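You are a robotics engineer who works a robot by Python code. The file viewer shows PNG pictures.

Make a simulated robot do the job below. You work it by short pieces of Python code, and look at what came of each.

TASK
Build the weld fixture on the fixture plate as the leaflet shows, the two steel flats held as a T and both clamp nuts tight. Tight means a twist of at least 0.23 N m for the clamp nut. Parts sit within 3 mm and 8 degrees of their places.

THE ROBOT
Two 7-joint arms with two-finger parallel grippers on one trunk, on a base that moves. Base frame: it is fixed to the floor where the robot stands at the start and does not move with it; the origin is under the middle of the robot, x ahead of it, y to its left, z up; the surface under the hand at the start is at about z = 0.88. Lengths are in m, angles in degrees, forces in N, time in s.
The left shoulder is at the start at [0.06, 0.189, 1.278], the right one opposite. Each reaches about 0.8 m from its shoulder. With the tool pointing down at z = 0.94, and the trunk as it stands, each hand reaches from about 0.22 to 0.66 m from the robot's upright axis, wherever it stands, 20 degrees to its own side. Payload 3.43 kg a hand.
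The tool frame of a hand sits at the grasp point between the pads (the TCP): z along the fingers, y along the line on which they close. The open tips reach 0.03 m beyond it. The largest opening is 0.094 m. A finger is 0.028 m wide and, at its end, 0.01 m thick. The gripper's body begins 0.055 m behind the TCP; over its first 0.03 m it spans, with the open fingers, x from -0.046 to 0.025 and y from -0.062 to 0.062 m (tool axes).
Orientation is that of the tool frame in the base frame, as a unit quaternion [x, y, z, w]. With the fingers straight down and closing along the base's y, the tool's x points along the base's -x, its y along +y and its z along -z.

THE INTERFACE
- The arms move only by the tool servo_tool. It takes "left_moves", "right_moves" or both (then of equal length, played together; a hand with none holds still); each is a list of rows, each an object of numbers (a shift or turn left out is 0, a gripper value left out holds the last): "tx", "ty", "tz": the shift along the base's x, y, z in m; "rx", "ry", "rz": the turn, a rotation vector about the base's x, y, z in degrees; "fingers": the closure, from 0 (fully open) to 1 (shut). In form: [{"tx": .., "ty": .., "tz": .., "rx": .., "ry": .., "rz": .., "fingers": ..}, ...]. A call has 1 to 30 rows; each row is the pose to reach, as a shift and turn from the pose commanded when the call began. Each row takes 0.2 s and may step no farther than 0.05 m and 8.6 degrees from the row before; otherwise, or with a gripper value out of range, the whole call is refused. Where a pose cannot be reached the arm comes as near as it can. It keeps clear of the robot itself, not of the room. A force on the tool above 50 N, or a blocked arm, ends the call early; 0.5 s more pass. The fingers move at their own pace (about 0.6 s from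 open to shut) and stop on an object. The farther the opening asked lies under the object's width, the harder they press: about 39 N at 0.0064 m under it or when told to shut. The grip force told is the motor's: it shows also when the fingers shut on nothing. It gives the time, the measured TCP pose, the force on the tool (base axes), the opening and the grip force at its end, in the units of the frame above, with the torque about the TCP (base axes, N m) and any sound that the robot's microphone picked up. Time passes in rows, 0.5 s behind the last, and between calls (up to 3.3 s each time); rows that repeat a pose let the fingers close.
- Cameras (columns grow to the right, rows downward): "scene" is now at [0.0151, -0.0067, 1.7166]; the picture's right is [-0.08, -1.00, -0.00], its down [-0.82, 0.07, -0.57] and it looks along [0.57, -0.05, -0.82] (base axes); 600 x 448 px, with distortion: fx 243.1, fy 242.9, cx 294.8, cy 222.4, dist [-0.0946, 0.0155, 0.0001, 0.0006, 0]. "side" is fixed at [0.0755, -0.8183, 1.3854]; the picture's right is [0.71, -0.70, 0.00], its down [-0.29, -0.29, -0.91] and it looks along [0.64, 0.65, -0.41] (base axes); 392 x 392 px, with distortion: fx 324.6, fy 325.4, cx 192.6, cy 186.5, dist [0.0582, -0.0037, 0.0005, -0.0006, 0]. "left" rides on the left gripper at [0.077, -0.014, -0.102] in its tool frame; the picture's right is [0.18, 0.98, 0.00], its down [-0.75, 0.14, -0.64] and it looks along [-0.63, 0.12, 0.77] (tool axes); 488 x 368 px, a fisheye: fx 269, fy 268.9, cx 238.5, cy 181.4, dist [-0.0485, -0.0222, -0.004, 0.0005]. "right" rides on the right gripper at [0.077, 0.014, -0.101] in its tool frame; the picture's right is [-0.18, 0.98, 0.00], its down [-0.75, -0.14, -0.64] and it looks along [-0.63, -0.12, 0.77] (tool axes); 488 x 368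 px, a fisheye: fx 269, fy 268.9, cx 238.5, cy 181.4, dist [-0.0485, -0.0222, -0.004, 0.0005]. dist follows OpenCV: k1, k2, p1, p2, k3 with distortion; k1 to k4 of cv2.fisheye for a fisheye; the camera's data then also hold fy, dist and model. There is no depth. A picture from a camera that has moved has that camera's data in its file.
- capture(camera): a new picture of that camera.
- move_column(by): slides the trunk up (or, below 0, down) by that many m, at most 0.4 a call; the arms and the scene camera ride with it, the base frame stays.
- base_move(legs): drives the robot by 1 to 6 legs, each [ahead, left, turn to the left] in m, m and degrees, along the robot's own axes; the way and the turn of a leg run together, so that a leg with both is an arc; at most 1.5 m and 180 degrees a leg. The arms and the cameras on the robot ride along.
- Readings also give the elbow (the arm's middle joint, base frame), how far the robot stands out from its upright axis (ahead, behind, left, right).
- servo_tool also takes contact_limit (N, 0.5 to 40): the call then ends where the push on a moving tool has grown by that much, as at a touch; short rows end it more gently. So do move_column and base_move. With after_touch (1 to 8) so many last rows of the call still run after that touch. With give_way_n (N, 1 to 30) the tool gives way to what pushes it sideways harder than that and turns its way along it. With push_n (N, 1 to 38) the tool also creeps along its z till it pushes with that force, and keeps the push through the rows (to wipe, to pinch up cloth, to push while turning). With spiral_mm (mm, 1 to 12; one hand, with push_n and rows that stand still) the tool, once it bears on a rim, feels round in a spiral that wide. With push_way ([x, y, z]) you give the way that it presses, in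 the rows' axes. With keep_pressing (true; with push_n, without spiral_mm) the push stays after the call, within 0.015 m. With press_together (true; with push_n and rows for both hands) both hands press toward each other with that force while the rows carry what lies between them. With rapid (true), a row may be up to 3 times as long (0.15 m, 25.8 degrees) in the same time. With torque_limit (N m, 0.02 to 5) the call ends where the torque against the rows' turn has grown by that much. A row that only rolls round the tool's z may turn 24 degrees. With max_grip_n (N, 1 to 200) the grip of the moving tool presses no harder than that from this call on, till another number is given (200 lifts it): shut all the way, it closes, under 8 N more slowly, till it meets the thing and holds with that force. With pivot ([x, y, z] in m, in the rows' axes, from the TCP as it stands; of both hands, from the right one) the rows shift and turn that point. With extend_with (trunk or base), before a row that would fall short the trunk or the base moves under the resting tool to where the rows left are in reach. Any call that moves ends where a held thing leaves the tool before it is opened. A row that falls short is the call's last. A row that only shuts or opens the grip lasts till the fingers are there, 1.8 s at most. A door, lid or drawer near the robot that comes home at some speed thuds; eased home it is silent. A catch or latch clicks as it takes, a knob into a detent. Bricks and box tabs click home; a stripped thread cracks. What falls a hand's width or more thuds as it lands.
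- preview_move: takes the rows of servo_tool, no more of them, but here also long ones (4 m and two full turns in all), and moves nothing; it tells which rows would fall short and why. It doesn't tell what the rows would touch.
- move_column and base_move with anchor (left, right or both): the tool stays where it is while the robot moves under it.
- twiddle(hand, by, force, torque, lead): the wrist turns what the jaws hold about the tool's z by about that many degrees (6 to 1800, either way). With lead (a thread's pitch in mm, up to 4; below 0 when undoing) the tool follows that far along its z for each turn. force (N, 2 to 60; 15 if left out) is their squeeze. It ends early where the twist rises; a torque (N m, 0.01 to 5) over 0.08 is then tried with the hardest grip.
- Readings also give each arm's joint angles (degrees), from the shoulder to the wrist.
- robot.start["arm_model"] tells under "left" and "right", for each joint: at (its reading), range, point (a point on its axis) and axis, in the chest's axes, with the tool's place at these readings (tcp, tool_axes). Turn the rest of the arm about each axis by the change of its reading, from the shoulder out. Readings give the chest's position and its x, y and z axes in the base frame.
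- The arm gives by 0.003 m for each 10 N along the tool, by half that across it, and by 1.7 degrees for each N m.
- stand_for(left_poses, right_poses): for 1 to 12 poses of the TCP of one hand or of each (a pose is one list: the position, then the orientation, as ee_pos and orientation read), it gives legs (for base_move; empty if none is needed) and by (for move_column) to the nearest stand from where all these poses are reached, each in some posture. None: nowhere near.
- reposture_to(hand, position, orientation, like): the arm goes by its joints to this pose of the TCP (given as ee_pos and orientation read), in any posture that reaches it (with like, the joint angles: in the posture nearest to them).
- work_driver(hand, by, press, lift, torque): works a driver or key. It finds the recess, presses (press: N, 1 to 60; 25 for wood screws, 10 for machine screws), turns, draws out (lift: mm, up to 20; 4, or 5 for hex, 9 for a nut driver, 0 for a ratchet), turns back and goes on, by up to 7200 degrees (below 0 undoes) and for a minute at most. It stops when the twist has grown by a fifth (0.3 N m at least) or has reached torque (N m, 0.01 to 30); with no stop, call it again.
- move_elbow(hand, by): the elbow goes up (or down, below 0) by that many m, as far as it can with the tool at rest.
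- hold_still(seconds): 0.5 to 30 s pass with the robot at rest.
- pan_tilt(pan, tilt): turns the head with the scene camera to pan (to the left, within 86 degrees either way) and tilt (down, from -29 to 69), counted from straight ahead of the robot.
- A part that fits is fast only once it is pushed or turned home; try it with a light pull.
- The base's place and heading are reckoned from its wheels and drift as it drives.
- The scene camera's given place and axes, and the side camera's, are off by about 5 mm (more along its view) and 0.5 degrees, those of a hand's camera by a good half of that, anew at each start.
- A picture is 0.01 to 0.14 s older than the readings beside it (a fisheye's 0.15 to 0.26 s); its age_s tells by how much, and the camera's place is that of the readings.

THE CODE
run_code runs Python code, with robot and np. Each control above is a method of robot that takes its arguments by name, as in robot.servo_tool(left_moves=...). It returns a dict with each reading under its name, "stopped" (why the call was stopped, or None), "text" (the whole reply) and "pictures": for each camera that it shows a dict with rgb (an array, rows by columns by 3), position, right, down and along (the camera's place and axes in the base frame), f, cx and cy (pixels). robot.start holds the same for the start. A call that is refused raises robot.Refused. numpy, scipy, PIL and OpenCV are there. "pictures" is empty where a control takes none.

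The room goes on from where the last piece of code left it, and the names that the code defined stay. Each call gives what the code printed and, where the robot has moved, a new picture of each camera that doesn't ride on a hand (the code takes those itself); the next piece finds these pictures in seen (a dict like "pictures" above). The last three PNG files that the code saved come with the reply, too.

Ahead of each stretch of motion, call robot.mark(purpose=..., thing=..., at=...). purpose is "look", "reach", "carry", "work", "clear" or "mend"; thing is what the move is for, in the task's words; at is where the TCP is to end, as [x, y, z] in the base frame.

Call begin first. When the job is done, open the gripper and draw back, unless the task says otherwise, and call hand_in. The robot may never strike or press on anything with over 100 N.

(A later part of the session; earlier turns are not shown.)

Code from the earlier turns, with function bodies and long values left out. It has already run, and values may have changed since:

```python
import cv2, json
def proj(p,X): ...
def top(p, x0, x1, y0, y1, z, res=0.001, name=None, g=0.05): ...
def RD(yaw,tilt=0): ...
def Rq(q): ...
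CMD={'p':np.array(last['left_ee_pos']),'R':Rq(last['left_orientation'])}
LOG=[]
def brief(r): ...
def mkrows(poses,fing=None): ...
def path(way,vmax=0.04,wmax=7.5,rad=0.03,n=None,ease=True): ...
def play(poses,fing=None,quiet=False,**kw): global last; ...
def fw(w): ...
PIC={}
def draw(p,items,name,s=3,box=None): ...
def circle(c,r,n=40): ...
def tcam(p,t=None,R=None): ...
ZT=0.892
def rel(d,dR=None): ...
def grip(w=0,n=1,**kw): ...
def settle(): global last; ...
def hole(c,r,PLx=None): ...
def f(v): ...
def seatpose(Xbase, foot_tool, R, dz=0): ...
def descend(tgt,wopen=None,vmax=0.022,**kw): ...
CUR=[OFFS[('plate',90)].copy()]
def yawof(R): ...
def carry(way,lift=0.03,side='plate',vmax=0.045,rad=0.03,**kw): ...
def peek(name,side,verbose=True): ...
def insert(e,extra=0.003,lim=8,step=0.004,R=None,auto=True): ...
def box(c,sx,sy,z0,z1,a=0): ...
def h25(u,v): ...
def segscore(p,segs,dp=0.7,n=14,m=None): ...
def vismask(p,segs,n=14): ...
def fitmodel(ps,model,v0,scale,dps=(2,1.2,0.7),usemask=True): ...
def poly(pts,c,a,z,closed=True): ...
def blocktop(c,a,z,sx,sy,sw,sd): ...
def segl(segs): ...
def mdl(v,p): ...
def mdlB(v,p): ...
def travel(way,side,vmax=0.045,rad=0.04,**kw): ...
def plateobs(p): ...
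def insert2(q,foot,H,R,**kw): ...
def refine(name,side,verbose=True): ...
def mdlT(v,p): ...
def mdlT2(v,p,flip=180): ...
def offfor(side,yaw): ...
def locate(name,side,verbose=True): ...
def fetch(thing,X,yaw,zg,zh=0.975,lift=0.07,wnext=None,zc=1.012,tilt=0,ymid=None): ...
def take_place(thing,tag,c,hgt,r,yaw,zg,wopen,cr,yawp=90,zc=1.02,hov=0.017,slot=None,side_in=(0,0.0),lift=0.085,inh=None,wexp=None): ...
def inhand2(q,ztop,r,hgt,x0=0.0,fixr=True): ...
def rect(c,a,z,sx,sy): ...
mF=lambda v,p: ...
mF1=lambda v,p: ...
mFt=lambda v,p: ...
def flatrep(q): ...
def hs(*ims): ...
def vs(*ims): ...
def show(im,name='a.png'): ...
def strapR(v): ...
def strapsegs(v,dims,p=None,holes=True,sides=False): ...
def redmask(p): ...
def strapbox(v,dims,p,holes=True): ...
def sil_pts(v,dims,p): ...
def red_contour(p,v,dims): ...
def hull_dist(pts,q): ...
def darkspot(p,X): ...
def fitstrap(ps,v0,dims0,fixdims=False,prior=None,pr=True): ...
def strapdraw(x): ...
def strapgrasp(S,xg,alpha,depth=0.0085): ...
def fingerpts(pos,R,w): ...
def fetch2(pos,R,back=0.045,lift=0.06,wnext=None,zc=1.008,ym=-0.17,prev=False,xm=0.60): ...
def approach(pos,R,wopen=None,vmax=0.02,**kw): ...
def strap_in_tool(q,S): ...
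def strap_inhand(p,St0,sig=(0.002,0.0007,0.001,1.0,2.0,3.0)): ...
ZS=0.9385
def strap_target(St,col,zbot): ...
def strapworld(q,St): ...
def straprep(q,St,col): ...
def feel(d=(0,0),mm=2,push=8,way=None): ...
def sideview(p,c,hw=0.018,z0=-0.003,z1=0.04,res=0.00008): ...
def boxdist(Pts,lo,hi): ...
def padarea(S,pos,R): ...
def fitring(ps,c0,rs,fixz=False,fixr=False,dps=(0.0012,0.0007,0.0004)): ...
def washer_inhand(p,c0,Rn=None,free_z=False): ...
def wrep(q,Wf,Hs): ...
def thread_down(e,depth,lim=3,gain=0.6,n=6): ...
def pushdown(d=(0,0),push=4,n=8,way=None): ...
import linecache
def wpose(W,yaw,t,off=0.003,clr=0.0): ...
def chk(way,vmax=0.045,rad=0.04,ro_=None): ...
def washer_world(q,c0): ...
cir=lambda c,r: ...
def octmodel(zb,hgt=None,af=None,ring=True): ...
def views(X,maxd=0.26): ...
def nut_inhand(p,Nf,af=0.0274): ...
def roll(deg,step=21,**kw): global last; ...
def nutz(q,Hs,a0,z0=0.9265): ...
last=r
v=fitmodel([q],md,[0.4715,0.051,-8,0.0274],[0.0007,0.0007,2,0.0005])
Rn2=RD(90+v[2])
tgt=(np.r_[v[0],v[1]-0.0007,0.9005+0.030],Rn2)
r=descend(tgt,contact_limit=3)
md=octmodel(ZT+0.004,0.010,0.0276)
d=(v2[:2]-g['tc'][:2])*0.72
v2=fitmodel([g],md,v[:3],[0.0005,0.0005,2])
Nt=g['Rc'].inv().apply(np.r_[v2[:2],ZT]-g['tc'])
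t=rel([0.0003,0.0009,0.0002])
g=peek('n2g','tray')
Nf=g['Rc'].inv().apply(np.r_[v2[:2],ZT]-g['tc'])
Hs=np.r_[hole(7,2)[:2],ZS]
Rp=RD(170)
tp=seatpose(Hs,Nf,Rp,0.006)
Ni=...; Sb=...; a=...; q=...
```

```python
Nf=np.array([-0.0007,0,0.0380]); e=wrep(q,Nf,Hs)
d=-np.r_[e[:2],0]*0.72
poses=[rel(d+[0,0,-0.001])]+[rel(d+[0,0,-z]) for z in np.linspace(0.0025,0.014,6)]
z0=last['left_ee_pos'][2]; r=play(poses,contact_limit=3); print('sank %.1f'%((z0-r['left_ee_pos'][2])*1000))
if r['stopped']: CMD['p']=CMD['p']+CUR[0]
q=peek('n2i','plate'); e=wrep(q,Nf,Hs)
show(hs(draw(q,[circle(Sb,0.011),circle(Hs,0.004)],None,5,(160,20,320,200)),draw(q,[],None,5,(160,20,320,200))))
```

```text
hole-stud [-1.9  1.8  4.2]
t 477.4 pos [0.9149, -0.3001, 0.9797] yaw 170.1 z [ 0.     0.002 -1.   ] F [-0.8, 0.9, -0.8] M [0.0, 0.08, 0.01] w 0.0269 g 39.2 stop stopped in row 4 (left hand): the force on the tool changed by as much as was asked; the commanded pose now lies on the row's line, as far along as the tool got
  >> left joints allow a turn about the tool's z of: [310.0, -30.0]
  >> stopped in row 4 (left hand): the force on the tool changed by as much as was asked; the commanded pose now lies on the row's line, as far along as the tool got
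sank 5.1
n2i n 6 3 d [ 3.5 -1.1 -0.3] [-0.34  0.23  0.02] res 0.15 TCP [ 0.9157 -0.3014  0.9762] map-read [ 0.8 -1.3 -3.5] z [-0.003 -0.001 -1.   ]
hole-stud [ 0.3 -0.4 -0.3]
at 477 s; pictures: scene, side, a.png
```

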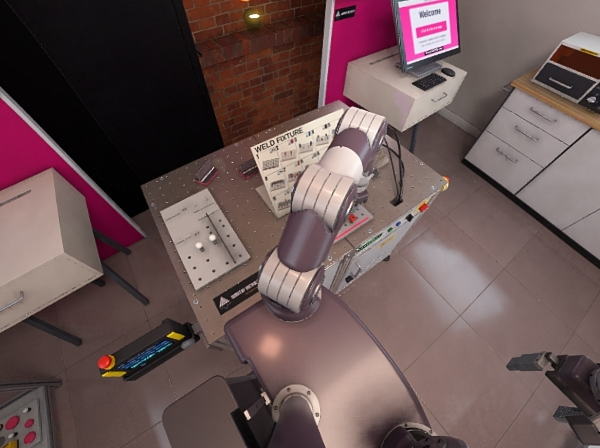

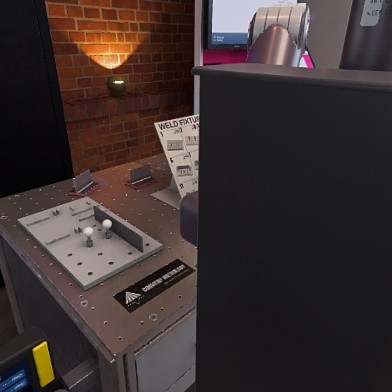

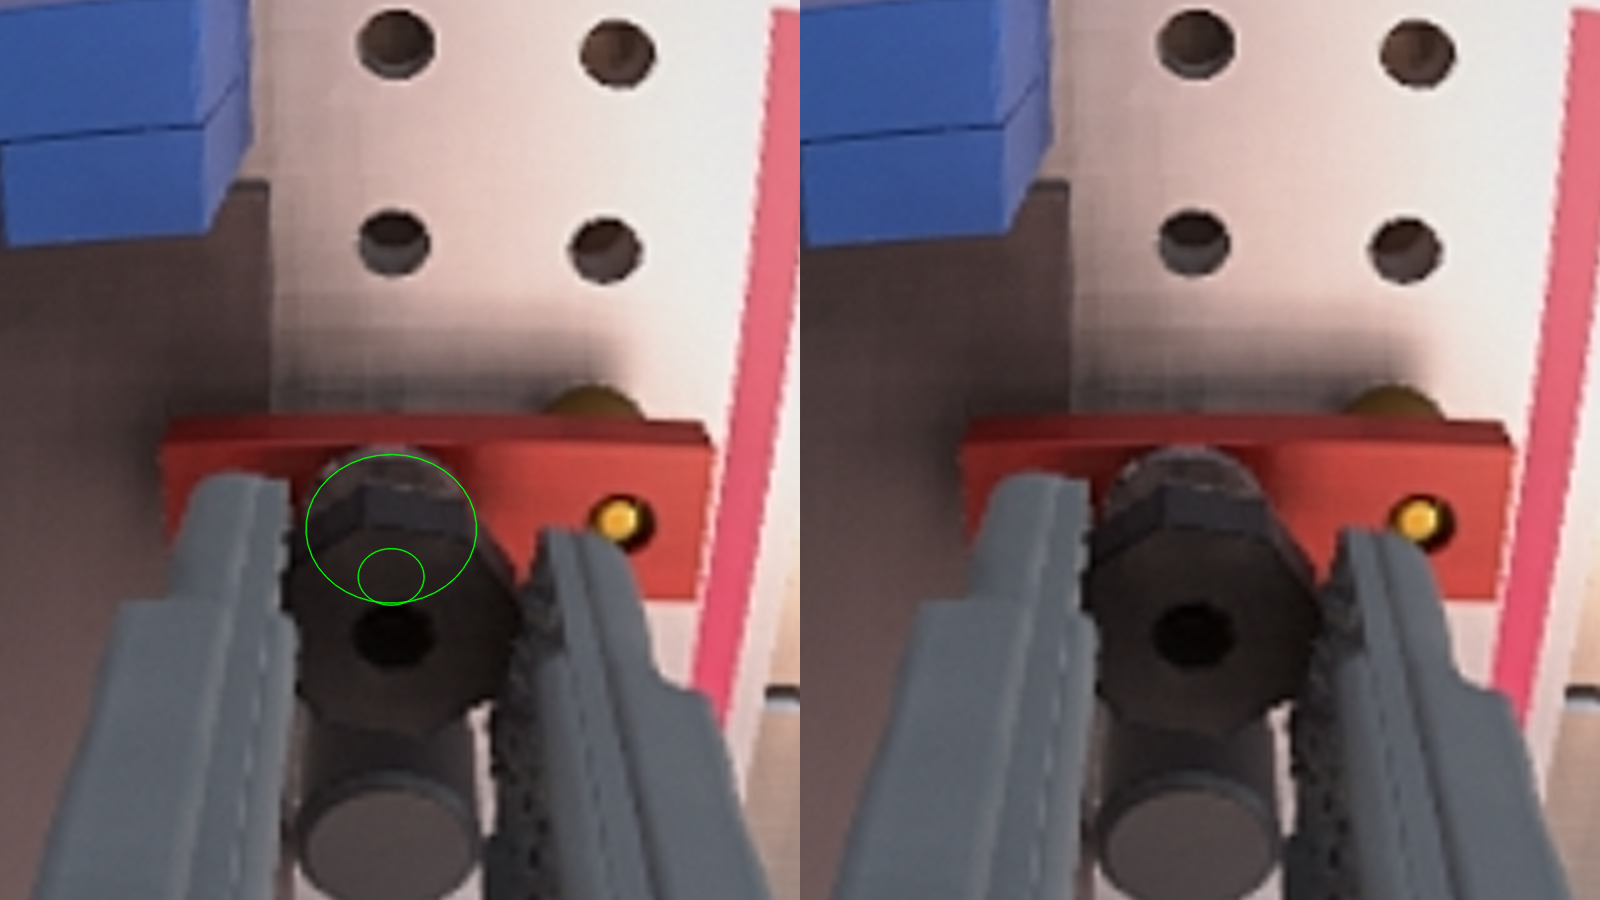

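```python
pushdown((-0.0003,0.0004),push=4,n=7)
q=peek('n2j','plate'); e=wrep(q,Nf,Hs); i1=draw(q,[circle(Sb,0.011),circle(Hs,0.004)],None,5,(160,20,320,200))
if e[2]<-0.0012:
    robot.mark(purpose="work",thing="second clamp nut",at=[0.9146,-0.301,0.960])
    r=roll(300,push_n=4,torque_limit=0.15)
    q=peek('n2k','plate'); e=wrep(q,Nf,Hs); print(last['left_joint angles'])
show(hs(i1,draw(q,[circle(Sb,0.011),circle(Hs,0.004)],None,5,(160,20,320,200))))
```

```text
t 479.1 pos [0.9152, -0.3005, 0.9724] yaw 170.1 z [ 0.     0.004 -1.   ] F [0.1, -1.2, 3.4] M [0.0, 0.08, -0.03] w 0.0269 g 38.8 stop None
  >> left joints allow a turn about the tool's z of: [310.0, -30.0]
sank 7.3
n2j n 6 3 d [ 2.7 -1.   1. ] [-0.29  0.25 -0.1 ] res 0.12 TCP [ 0.9152 -0.301   0.9693] map-read [ 0.  -0.5 -3.1] z [-0.004 -0.002 -1.   ]
hole-stud [-0.2 -0.  -7.2]
t 482.6 pos [0.9137, -0.298, 0.9713] yaw -129.9 z [ 0.     0.004 -1.   ] F [-1.9, 0.4, 4.9] M [-0.03, 0.01, 0.04] w 0.0269 g 39.1 stop None
  >> left joints allow a turn about the tool's z of: [10.0, -320.0]
sank 1.1 []
n2k n 7 10 d [-1.7  2.3 -0.8] [-0.14  0.16  3.61] res 0.92 TCP [ 0.9152 -0.301   0.9679] map-read [ 1.5 -3.  -3.4] z [-0.004  0.002 -1.   ]
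hole-stud [ 0.1 -0.5 -8.6]
[26.5, 47.0, 26.4, 77.7, -0.6, 28.7, -156.4]
at 483 s; pictures: scene, side, a.png
```

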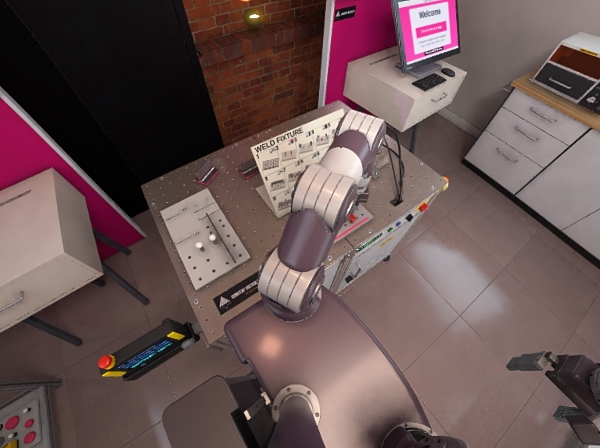

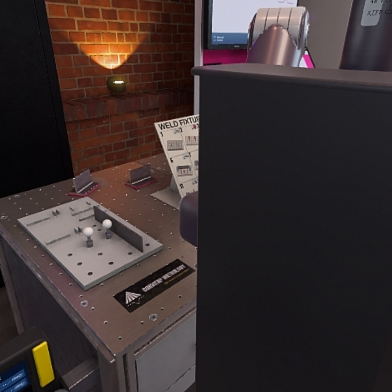

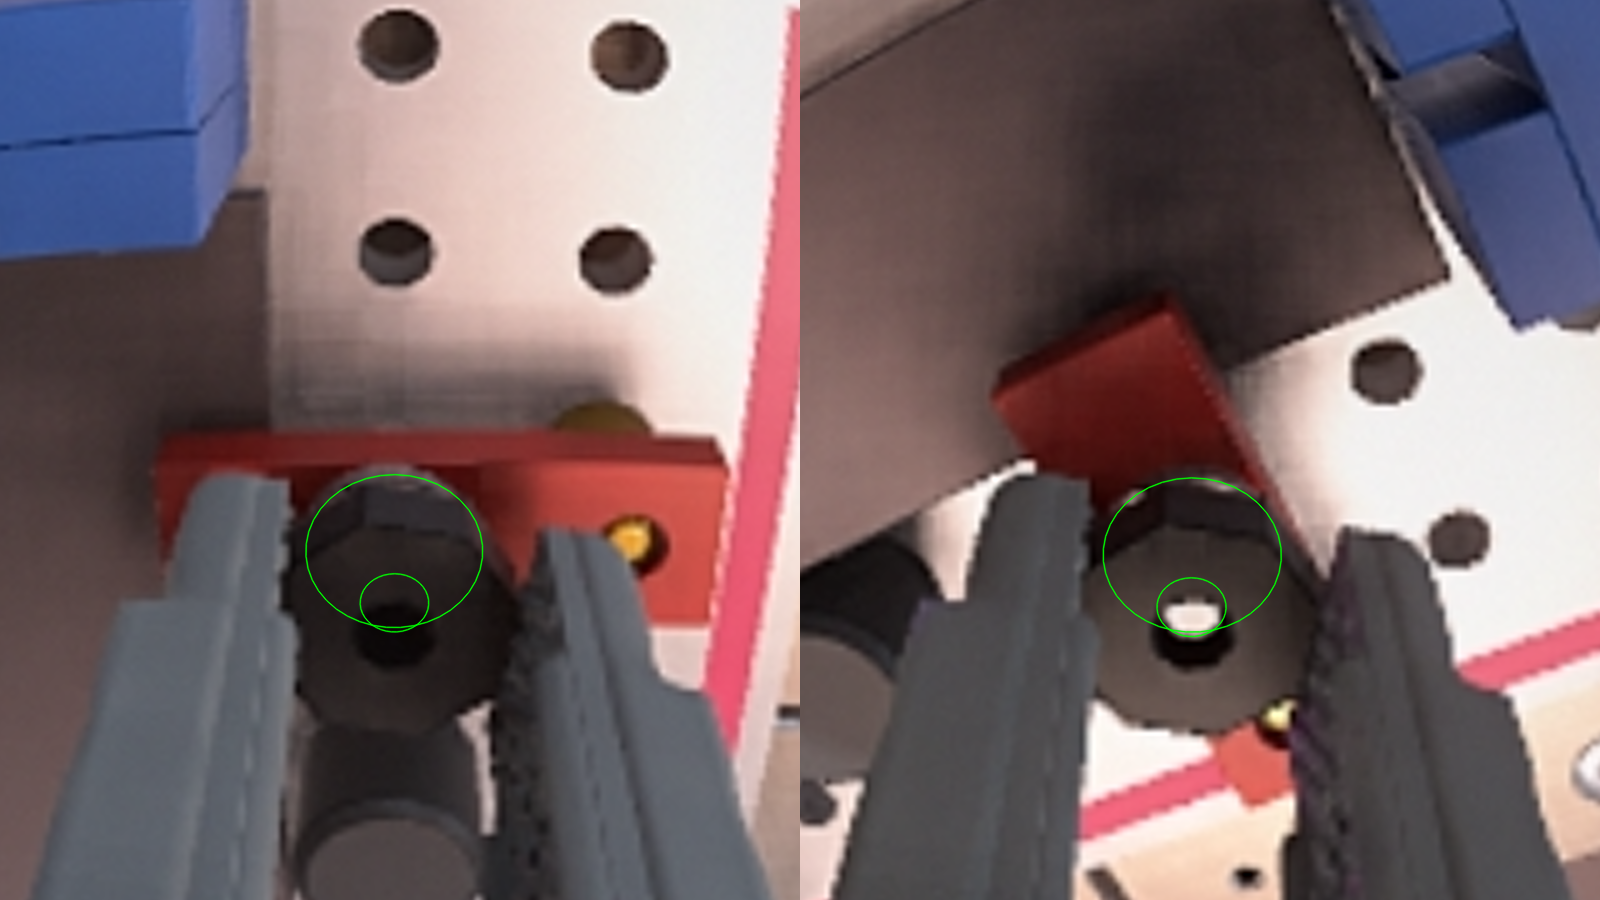

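```python
def windback(deg,dz=0.0,wopen=0.038,step=22.5):
    global last
    n=int(np.ceil(deg/step)); rows=[dict(fingers=fw(wopen))]
    if dz: rows.append(dict(tz=dz))
    rows+=[dict(tz=dz,rz=float(deg)*(i+1)/n) for i in range(n)]+[dict(tz=dz,rz=float(deg)),dict(tz=dz,rz=float(deg),fingers=1.0)]
    r=robot.servo_tool(left_moves=rows); last=r; LOG.append(r['text'])
    CMD['p']=np.array(r['left_ee_pos'])+CUR[0]; CMD['R']=Rq(r['left_orientation']); brief(r); return r
ok=False
r=windback(315,-0.003)
if not r['stopped'] and r['left_gripper_width']<0.029:
    r=roll(315,22.5,push_n=3,torque_limit=0.15)
    if not r['stopped']:
        r=windback(315)
        if not r['stopped'] and r['left_gripper_width']<0.029:
            r=roll(315,22.5,push_n=3,torque_limit=0.15)
q=peek('n2m','plate'); v,segs=nutz(q,Hs,yawof(q['Rc'])%45,0.928); print(v,q['tc'])
show(hs(draw(q,[np.array(s) for s in segs],None,5,(160,20,320,200)),draw(q,[],None,5,(160,20,320,200))))
```

```text
t 487.9 pos [0.9134, -0.3005, 0.9681] yaw -175.0 z [-0.002 -0.    -1.   ] F [1.7, -2.4, 0.5] M [-0.06, 0.01, 0.05] w 0.0269 g 38.7 stop None
  >> left joints allow a turn about the tool's z of: [330.0, -10.0]
t 491.2 pos [0.9139, -0.2991, 0.9662] yaw -130.0 z [ 0.002  0.001 -1.   ] F [1.5, -1.1, 3.4] M [-0.12, 0.04, 0.03] w 0.0269 g 39.2 stop None
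  >> left joints allow a turn about the tool's z of: [10.0, -330.0]
sank 1.9 []
t 495.9 pos [0.9141, -0.2993, 0.9666] yaw -174.6 z [ 0.  0. -1.] F [3.3, -3.0, -0.2] M [-0.08, -0.01, 0.04] w 0.0269 g 39.0 stop None
  >> left joints allow a turn about the tool's z of: [330.0, -10.0]
t 499.2 pos [0.9138, -0.2995, 0.9661] yaw -129.6 z [-0.002  0.004 -1.   ] F [3.2, -2.8, 0.2] M [-0.04, 0.02, -0.01] w 0.0269 g 38.3 stop None
  >> left joints allow a turn about the tool's z of: [10.0, -330.0]
sank 0.5 []
n2m n 7 11 d [-4.9  2.9  0.5] [-0.03  0.1   5.18] res 0.65 TCP [ 0.915  -0.3011  0.9616] map-read [ 1.2 -1.6 -4.5] z [-0.002 -0.    -1.   ]
[0.9286851  9.39872607] [ 0.91495542 -0.30105235  0.96158101]
at 499 s; pictures: scene, side, a.png
```

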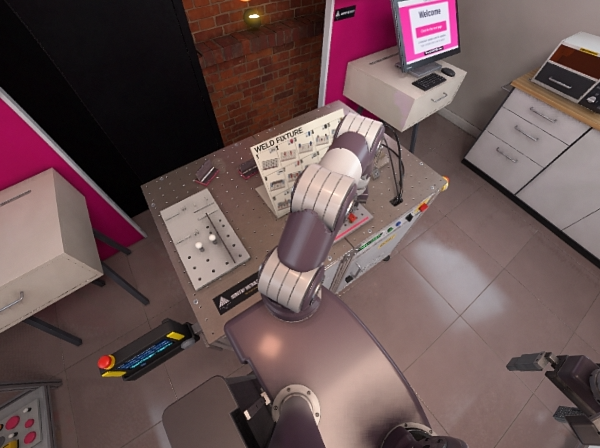

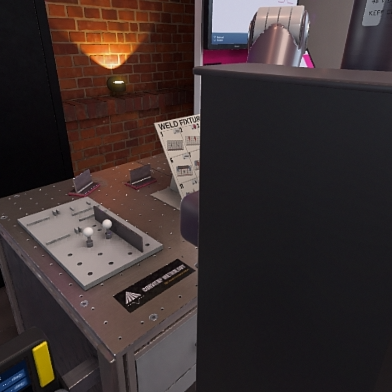

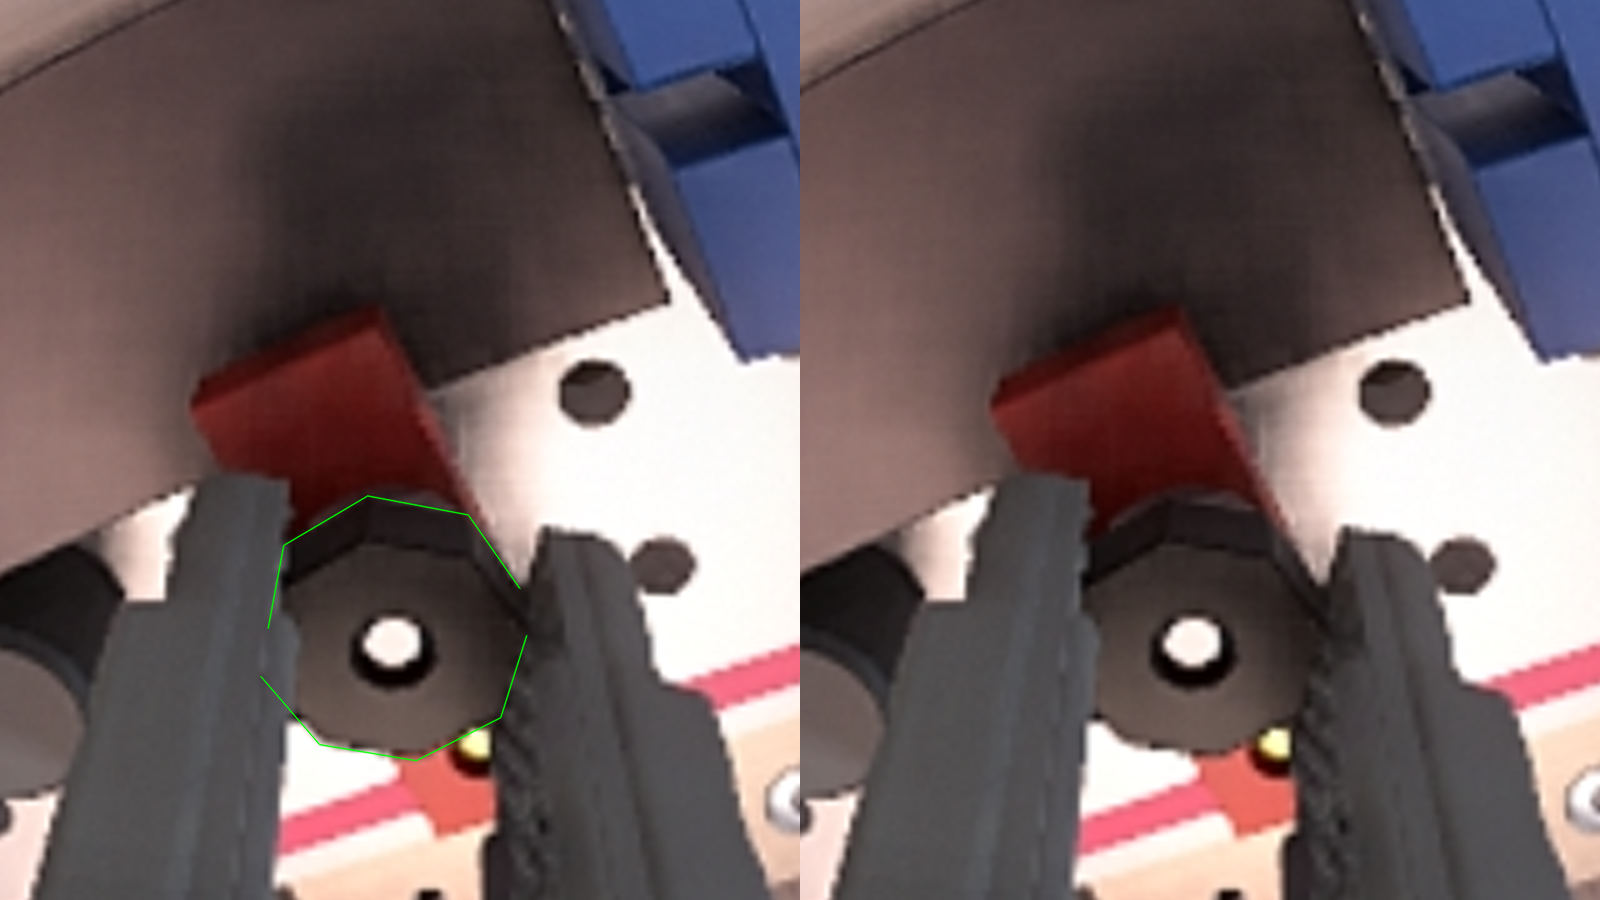

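```python
r=robot.twiddle(hand='left',by=900,force=15,torque=0.35,lead=1.25); last=r; LOG.append(r['text'])
print([l for l in r['text'].split('\n') if not l.startswith(('right_','chest','stands','head','robot x','trunk'))], r['stopped'])
CMD['p']=np.array(r['left_ee_pos'])+CUR[0]; CMD['R']=Rq(r['left_orientation'])
q=peek('n2n','plate'); print(yawof(q['Rc']))
v,segs=nutz(q,Hs,yawof(q['Rc'])%45); print(v)
show(hs(draw(q,[np.array(s) for s in segs],None,5,(160,20,320,200)),draw(q,[],None,5,(160,20,320,200))))
```

```text
['time: 540.6', 'left_ee_pos: [0.9142, -0.3006, 0.9627]', 'left_orientation: [0.333, 0.943, -0.003, 0.003]', 'left_contact_force: [-0.2, -0.4, -0.3]', 'left_mean force: [-0.18, 0.05, 0.07]', 'left_moment: [-0.02, -0.04, 0.02]', 'left_gripper_width: 0.0426', 'left_finger_force: 0.0', 'left_joint angles: [26.7, 46.1, 31.2, 73.7, 0.9, 29.0, -66.8]', 'left_elbow: [0.7667, -0.3737, 1.3885]', 'fingers rolled: 493.0', 'strokes: 5', 'stopped: the twist at the wrist rose to the torque asked for'] the twist at the wrist rose to the torque asked for
n2n n 7 7 d [-1.3 -0.7 -0.5] [-0.13 -0.11 -0.13] res 0.19 TCP [ 0.9156 -0.3012  0.959 ] map-read [ 1.4 -0.6 -3.7] z [ 0.005 -0.009 -1.   ]
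-39.12103853302785
[ 0.92683715 12.09711058]
at 541 s; pictures: scene, side, a.png
```

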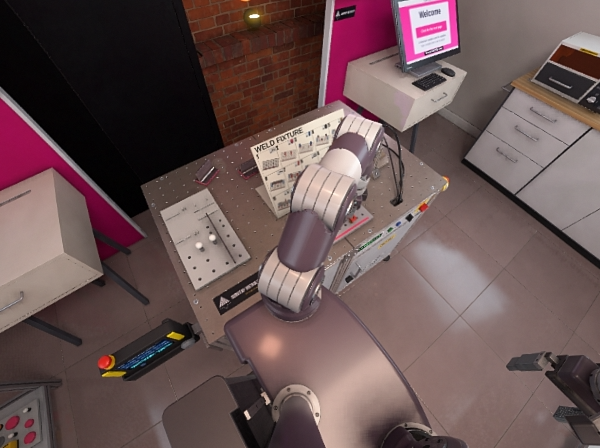

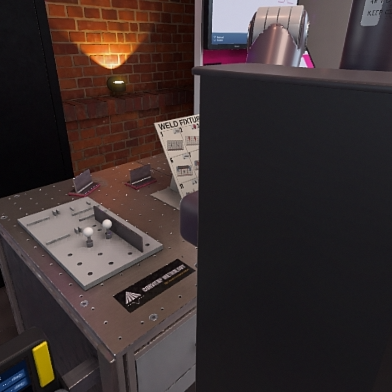

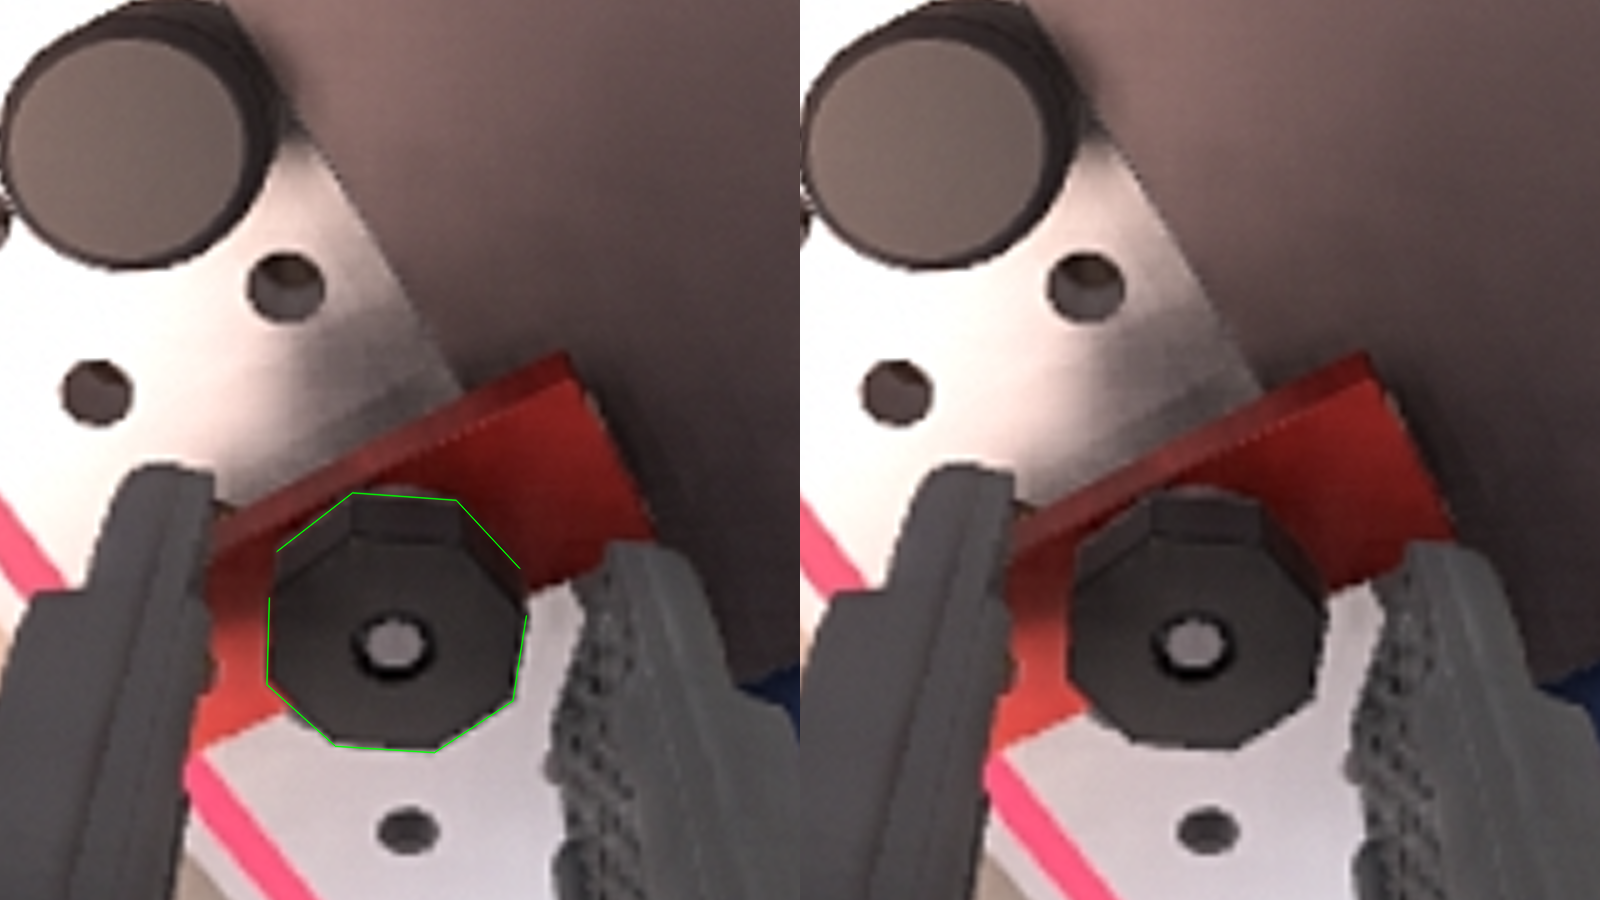

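```python
def vis_list(X,names,maxd=0.25):
    L=[]
    for k in names:
        p=PIC[k]; uv=proj(p,np.array([X]))[0]; d=np.array(X)-p['position']
        if 12<uv[0]<476 and 8<uv[1]<205 and np.linalg.norm(d)<maxd and np.hypot(uv[0]-238,uv[1]-181)<232: L.append((k,uv.round(),round(np.linalg.norm(d),3)))
    return L
allr=[k for k in PIC if k.endswith('r') and 'tc' in PIC[k]]
late=allr[allr.index('f1hr'):]
for X in ([0.4544,-0.2285,0.9356],[0.4544,0.0,0.9356]): print(X,vis_list(X,allr))
for X in ([0.7436,-0.256,0.945],[0.9655,-0.256,0.945]): print(X,vis_list(X,late))
```

```text
[0.4544, -0.2285, 0.9356] [('t2r', array([58., 87.]), np.float64(0.201)), ('t3r', array([200., 169.]), np.float64(0.178)), ('t5r', array([376., 186.]), np.float64(0.228)), ('k2r', array([323., 179.]), np.float64(0.2)), ('k3r', array([112.,  90.]), np.float64(0.166)), ('k3gr', array([ 82., 128.]), np.float64(0.135)), ('h2r', array([259., 171.]), np.float64(0.183))]
[0.4544, 0.0, 0.9356] [('t5r', array([ 87., 143.]), np.float64(0.206)), ('r4gr', array([ 46., 193.]), np.float64(0.17)), ('b1r', array([172., 147.]), np.float64(0.199)), ('b1gr', array([158., 189.]), np.float64(0.161)), ('b1lr', array([176., 137.]), np.float64(0.209)), ('b2r', array([290., 160.]), np.float64(0.2)), ('b2gr', array([300., 203.]), np.float64(0.165)), ('k2r', array([ 39., 140.]), np.float64(0.234)), ('f1r', array([ 60., 115.]), np.float64(0.192)), ('f1gr', array([ 20., 145.]), np.float64(0.167)), ('w1r', array([119., 204.]), np.float64(0.193)), ('n2r', array([274.,  52.]), np.float64(0.143)), ('n2ar', array([297.,  84.]), np.float64(0.108)), ('n2br', array([287.,  80.]), np.float64(0.105)), ('n2gr', array([287.,  77.]), np.float64(0.105))]
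[0.7436, -0.256, 0.945] [('f1hr', array([267.,  14.]), np.float64(0.138)), ('f2hr', array([270.,   9.]), np.float64(0.134)), ('f3hr', array([282.,  13.]), np.float64(0.095)), ('n1hr', array([173., 198.]), np.float64(0.195)), ('n1kr', array([119., 121.]), np.float64(0.15)), ('n1mr', array([121., 105.]), np.float64(0.142)), ('n1nr', array([325., 203.]), np.float64(0.177)), ('n2kr', array([ 34., 189.]), np.float64(0.245)), ('n2mr', array([ 27., 188.]), np.float64(0.239))]
[0.9655, -0.256, 0.945] [('s1hr', array([ 29., 181.]), np.float64(0.243)), ('s1ir', array([ 16., 197.]), np.float64(0.232)), ('s1jr', array([ 15., 197.]), np.float64(0.233)), ('s2hr', array([163., 186.]), np.float64(0.217)), ('w1hr', array([ 30., 169.]), np.float64(0.241)), ('w1ir', array([ 24., 171.]), np.float64(0.24)), ('w1kr', array([ 24., 171.]), np.float64(0.239)), ('w1jr', array([ 24., 173.]), np.float64(0.238)), ('w1mr', array([ 22., 175.]), np.float64(0.237)), ('w1nr', array([ 16., 184.]), np.float64(0.231)), ('w2hr', array([255., 181.]), np.float64(0.208)), ('w2ir', array([248., 190.]), np.float64(0.205)), ('w2jr', array([249., 191.]), np.float64(0.203)), ('w2kr', array([250., 201.]), np.float64(0.2)), ('n2hr', array([159.,  54.]), np.float64(0.149)), ('n2ir', array([153.,  60.]), np.float64(0.145)), ('n2jr', array([149.,  63.]), np.float64(0.139)), ('n2kr', array([294.,  38.]), np.float64(0.131)), ('n2mr', array([301.,  42.]), np.float64(0.125)), ('n2nr', array([342., 187.]), np.float64(0.169))]
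at 541 s; pictures: none, as the robot has not moved
```

```python
def lab(im,t):
    im=im.copy(); cv2.putText(im,t,(50,im.shape[0]-10),0,0.6,(0,255,255),2); return im
A=[lab(top(PIC[k],0.4344,0.4744,-0.2485,-0.2085,0.9356,0.0001,g=0.01),k) for k in('t3r','k2r','k3r','h2r')]
B=[lab(top(PIC[k],0.4344,0.4744,-0.02,0.02,0.9356,0.0001,g=0.01),k) for k in('b1r','b2r','n2r','n2ar')]
show(vs(hs(*A),hs(*B)),'a.png')
A=[lab(top(PIC[k],0.722,0.762,-0.276,-0.236,0.945,0.0001,g=0.01),k) for k in('f3hr','n1kr','n1mr','n1hr')]
B=[lab(top(PIC[k],0.947,0.987,-0.276,-0.236,0.945,0.0001,g=0.01),k) for k in('n2hr','n2kr','n2mr','n2nr')]
show(vs(hs(*A),hs(*B)),'b.png')
```

```text
at 541 s; pictures: a.png, b.png
```

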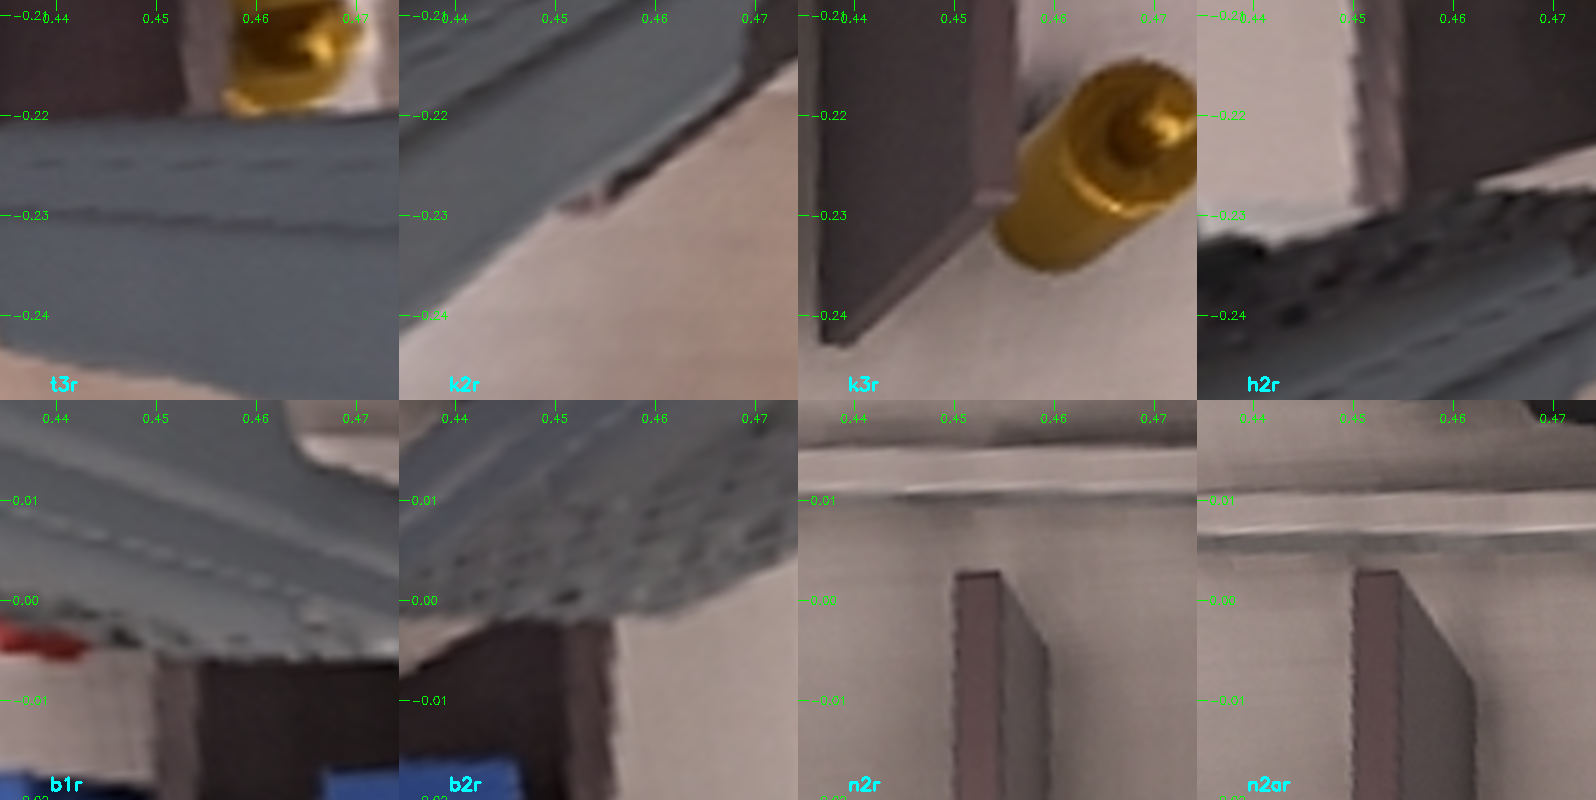

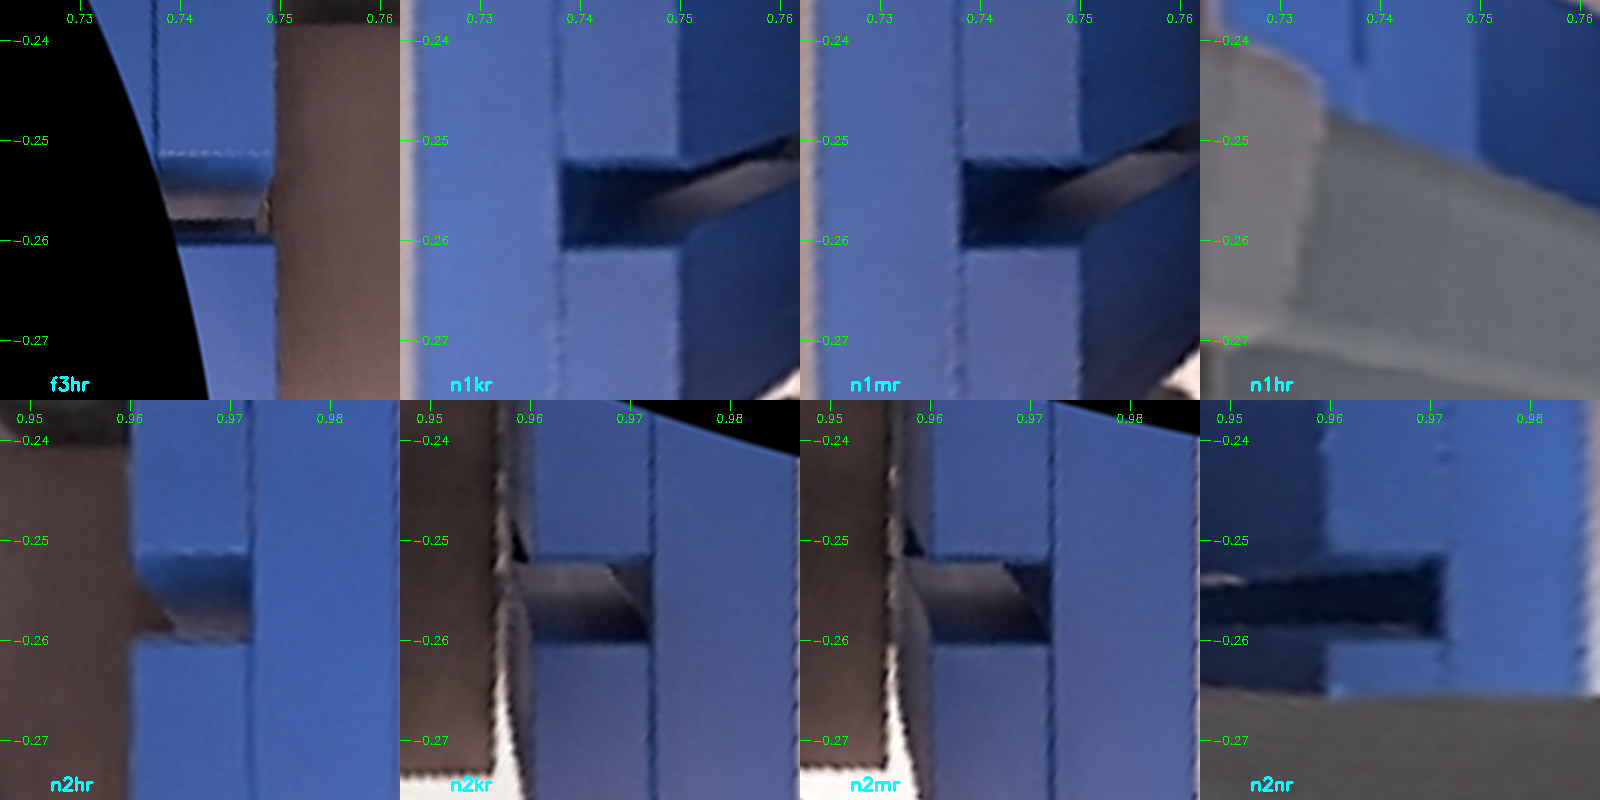

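```python
for k in('f1gr','f1hr','f3hr'): print(k,PIC[k]['tc'].round(4),round(yawof(PIC[k]['Rc']),1))
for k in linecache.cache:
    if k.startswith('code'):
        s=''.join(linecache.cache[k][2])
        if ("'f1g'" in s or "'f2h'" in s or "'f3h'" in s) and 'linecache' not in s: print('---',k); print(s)
c=tcam(PIC['n2nr'])
for x in (0.06,0.065,0.07,0.075,0.08,0.085):
    print(x,[proj(c,np.array([[x,0,z]]))[0].round() for z in(0.006,0.05)])
print([ [l for l in t.split('\n') if l.startswith(('time','left_contact','left_moment'))] for t in LOG if 'left_gripper_width: 0.05' in t][:14])
```

```text
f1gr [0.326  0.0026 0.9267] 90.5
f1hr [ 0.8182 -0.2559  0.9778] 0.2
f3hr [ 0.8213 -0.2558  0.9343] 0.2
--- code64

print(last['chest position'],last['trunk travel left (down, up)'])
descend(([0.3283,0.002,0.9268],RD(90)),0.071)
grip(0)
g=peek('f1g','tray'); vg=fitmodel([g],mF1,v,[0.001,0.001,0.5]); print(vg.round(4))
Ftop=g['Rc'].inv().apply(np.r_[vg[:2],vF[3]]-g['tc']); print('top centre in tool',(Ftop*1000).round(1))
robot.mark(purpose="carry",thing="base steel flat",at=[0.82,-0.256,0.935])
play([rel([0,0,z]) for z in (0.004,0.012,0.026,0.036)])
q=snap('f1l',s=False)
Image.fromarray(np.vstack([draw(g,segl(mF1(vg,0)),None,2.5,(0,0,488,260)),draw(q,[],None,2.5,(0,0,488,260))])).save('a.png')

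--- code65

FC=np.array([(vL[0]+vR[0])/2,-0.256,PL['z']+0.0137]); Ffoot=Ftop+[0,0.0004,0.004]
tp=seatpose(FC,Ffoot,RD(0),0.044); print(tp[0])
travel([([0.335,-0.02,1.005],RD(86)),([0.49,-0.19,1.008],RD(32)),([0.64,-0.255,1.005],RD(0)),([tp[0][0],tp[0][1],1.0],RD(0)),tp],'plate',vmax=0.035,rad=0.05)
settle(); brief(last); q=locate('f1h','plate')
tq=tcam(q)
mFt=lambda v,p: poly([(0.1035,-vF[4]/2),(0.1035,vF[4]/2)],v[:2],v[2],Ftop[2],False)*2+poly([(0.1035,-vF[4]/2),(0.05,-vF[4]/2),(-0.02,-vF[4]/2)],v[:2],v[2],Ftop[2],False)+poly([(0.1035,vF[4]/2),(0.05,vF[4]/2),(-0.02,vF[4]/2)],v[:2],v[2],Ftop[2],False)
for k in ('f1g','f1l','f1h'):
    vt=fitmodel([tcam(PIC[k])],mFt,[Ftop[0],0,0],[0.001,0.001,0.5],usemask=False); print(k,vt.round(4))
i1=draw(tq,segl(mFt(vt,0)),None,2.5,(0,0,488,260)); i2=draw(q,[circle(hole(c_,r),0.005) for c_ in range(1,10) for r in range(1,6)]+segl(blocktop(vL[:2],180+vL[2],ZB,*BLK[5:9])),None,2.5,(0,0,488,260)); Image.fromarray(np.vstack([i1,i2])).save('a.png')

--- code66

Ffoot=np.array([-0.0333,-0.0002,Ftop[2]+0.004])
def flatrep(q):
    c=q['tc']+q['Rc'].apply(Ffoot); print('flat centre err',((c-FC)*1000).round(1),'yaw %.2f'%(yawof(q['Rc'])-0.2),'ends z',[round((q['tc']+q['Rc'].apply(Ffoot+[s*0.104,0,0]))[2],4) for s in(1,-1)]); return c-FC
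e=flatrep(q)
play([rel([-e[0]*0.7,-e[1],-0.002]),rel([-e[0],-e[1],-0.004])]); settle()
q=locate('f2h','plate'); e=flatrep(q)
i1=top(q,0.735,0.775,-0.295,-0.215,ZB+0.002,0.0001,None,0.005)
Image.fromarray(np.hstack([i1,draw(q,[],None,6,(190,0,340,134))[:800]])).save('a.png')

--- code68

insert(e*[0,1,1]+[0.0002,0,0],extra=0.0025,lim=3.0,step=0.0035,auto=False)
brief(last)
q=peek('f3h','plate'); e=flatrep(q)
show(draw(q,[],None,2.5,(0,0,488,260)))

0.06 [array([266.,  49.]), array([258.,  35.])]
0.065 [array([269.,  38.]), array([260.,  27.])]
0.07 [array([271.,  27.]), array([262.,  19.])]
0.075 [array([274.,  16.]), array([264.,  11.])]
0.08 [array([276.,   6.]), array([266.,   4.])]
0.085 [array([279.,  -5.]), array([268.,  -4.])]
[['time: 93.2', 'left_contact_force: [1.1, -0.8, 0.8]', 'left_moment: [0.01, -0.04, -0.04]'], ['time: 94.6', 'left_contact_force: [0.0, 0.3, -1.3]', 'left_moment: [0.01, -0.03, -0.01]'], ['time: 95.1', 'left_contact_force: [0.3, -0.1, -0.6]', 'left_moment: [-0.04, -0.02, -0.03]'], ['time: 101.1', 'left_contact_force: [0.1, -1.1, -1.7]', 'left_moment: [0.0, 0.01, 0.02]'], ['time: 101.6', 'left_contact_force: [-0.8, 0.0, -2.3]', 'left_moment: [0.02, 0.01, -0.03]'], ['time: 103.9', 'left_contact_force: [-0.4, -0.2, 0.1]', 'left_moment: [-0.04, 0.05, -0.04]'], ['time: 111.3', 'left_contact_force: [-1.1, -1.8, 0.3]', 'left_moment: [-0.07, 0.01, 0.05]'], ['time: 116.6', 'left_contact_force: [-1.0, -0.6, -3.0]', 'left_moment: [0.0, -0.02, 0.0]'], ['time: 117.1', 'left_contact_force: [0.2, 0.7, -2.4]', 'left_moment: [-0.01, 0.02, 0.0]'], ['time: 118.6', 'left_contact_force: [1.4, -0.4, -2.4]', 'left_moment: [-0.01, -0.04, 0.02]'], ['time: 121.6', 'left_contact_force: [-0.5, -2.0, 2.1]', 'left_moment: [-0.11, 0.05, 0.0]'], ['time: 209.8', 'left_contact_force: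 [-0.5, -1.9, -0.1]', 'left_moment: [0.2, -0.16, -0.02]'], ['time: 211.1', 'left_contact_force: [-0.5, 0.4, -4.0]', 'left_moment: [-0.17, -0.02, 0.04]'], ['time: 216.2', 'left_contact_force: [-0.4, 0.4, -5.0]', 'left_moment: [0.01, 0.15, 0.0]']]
at 541 s; pictures: none, as the robot has not moved
```

```python
UF=np.array([0.4532,-0.153]); Ru=RD(90.25); p0=CMD['p'].copy()
way=[(p0+[0,0,0.03],CMD['R']),(p0+[-0.02,0.004,0.052],RD(-32)),([0.66,-0.25,1.012],RD(35)),([0.50,-0.18,1.01],RD(80)),(np.r_[UF,1.0],Ru),(np.r_[UF,0.977],Ru)]
poses=path(way,0.045,8.2,0.035); t=robot.preview_move(left_moves=mkrows(poses))['text']; print(len(poses),t)
if 'every row' in t:
    robot.mark(purpose="reach",thing="upright steel flat",at=[0.4532,-0.153,0.942])
    travel(way,'tray',rad=0.035,wmax=8.2,width=0.020,fstart=4); settle(); print(last['left_joint angles'])
    q=locate('u1','tray')
    show(hs(top(q,0.4334,0.4734,-0.2485,-0.10,0.9356,0.00015,g=0.01),draw(q,[],None,4,(130,0,370,247))[:990]))
```

```text
19 every row is in reach
t 545.6 pos [0.4487, -0.1541, 0.9795] yaw 90.3 z [-0.007 -0.001 -1.   ] F [0.4, 0.3, -0.4] M [-0.02, 0.02, 0.02] w 0.02 g 0.1 stop None
  >> left joints allow a turn about the tool's z of: [160.0, -180.0]
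[101.3, 30.1, 40.8, 92.7, -1.4, 16.4, -10.0]
u1 n 0 17 d [ 1.1 -3.5  1.3] [ 0.07  0.03 -0.04] res 0.15 TCP [ 0.451  -0.1542  0.9756] map-read [ 2.4 -0.2 -3.9] z [-0.005  0.002 -1.   ]
at 546 s; pictures: scene, side, a.png
```

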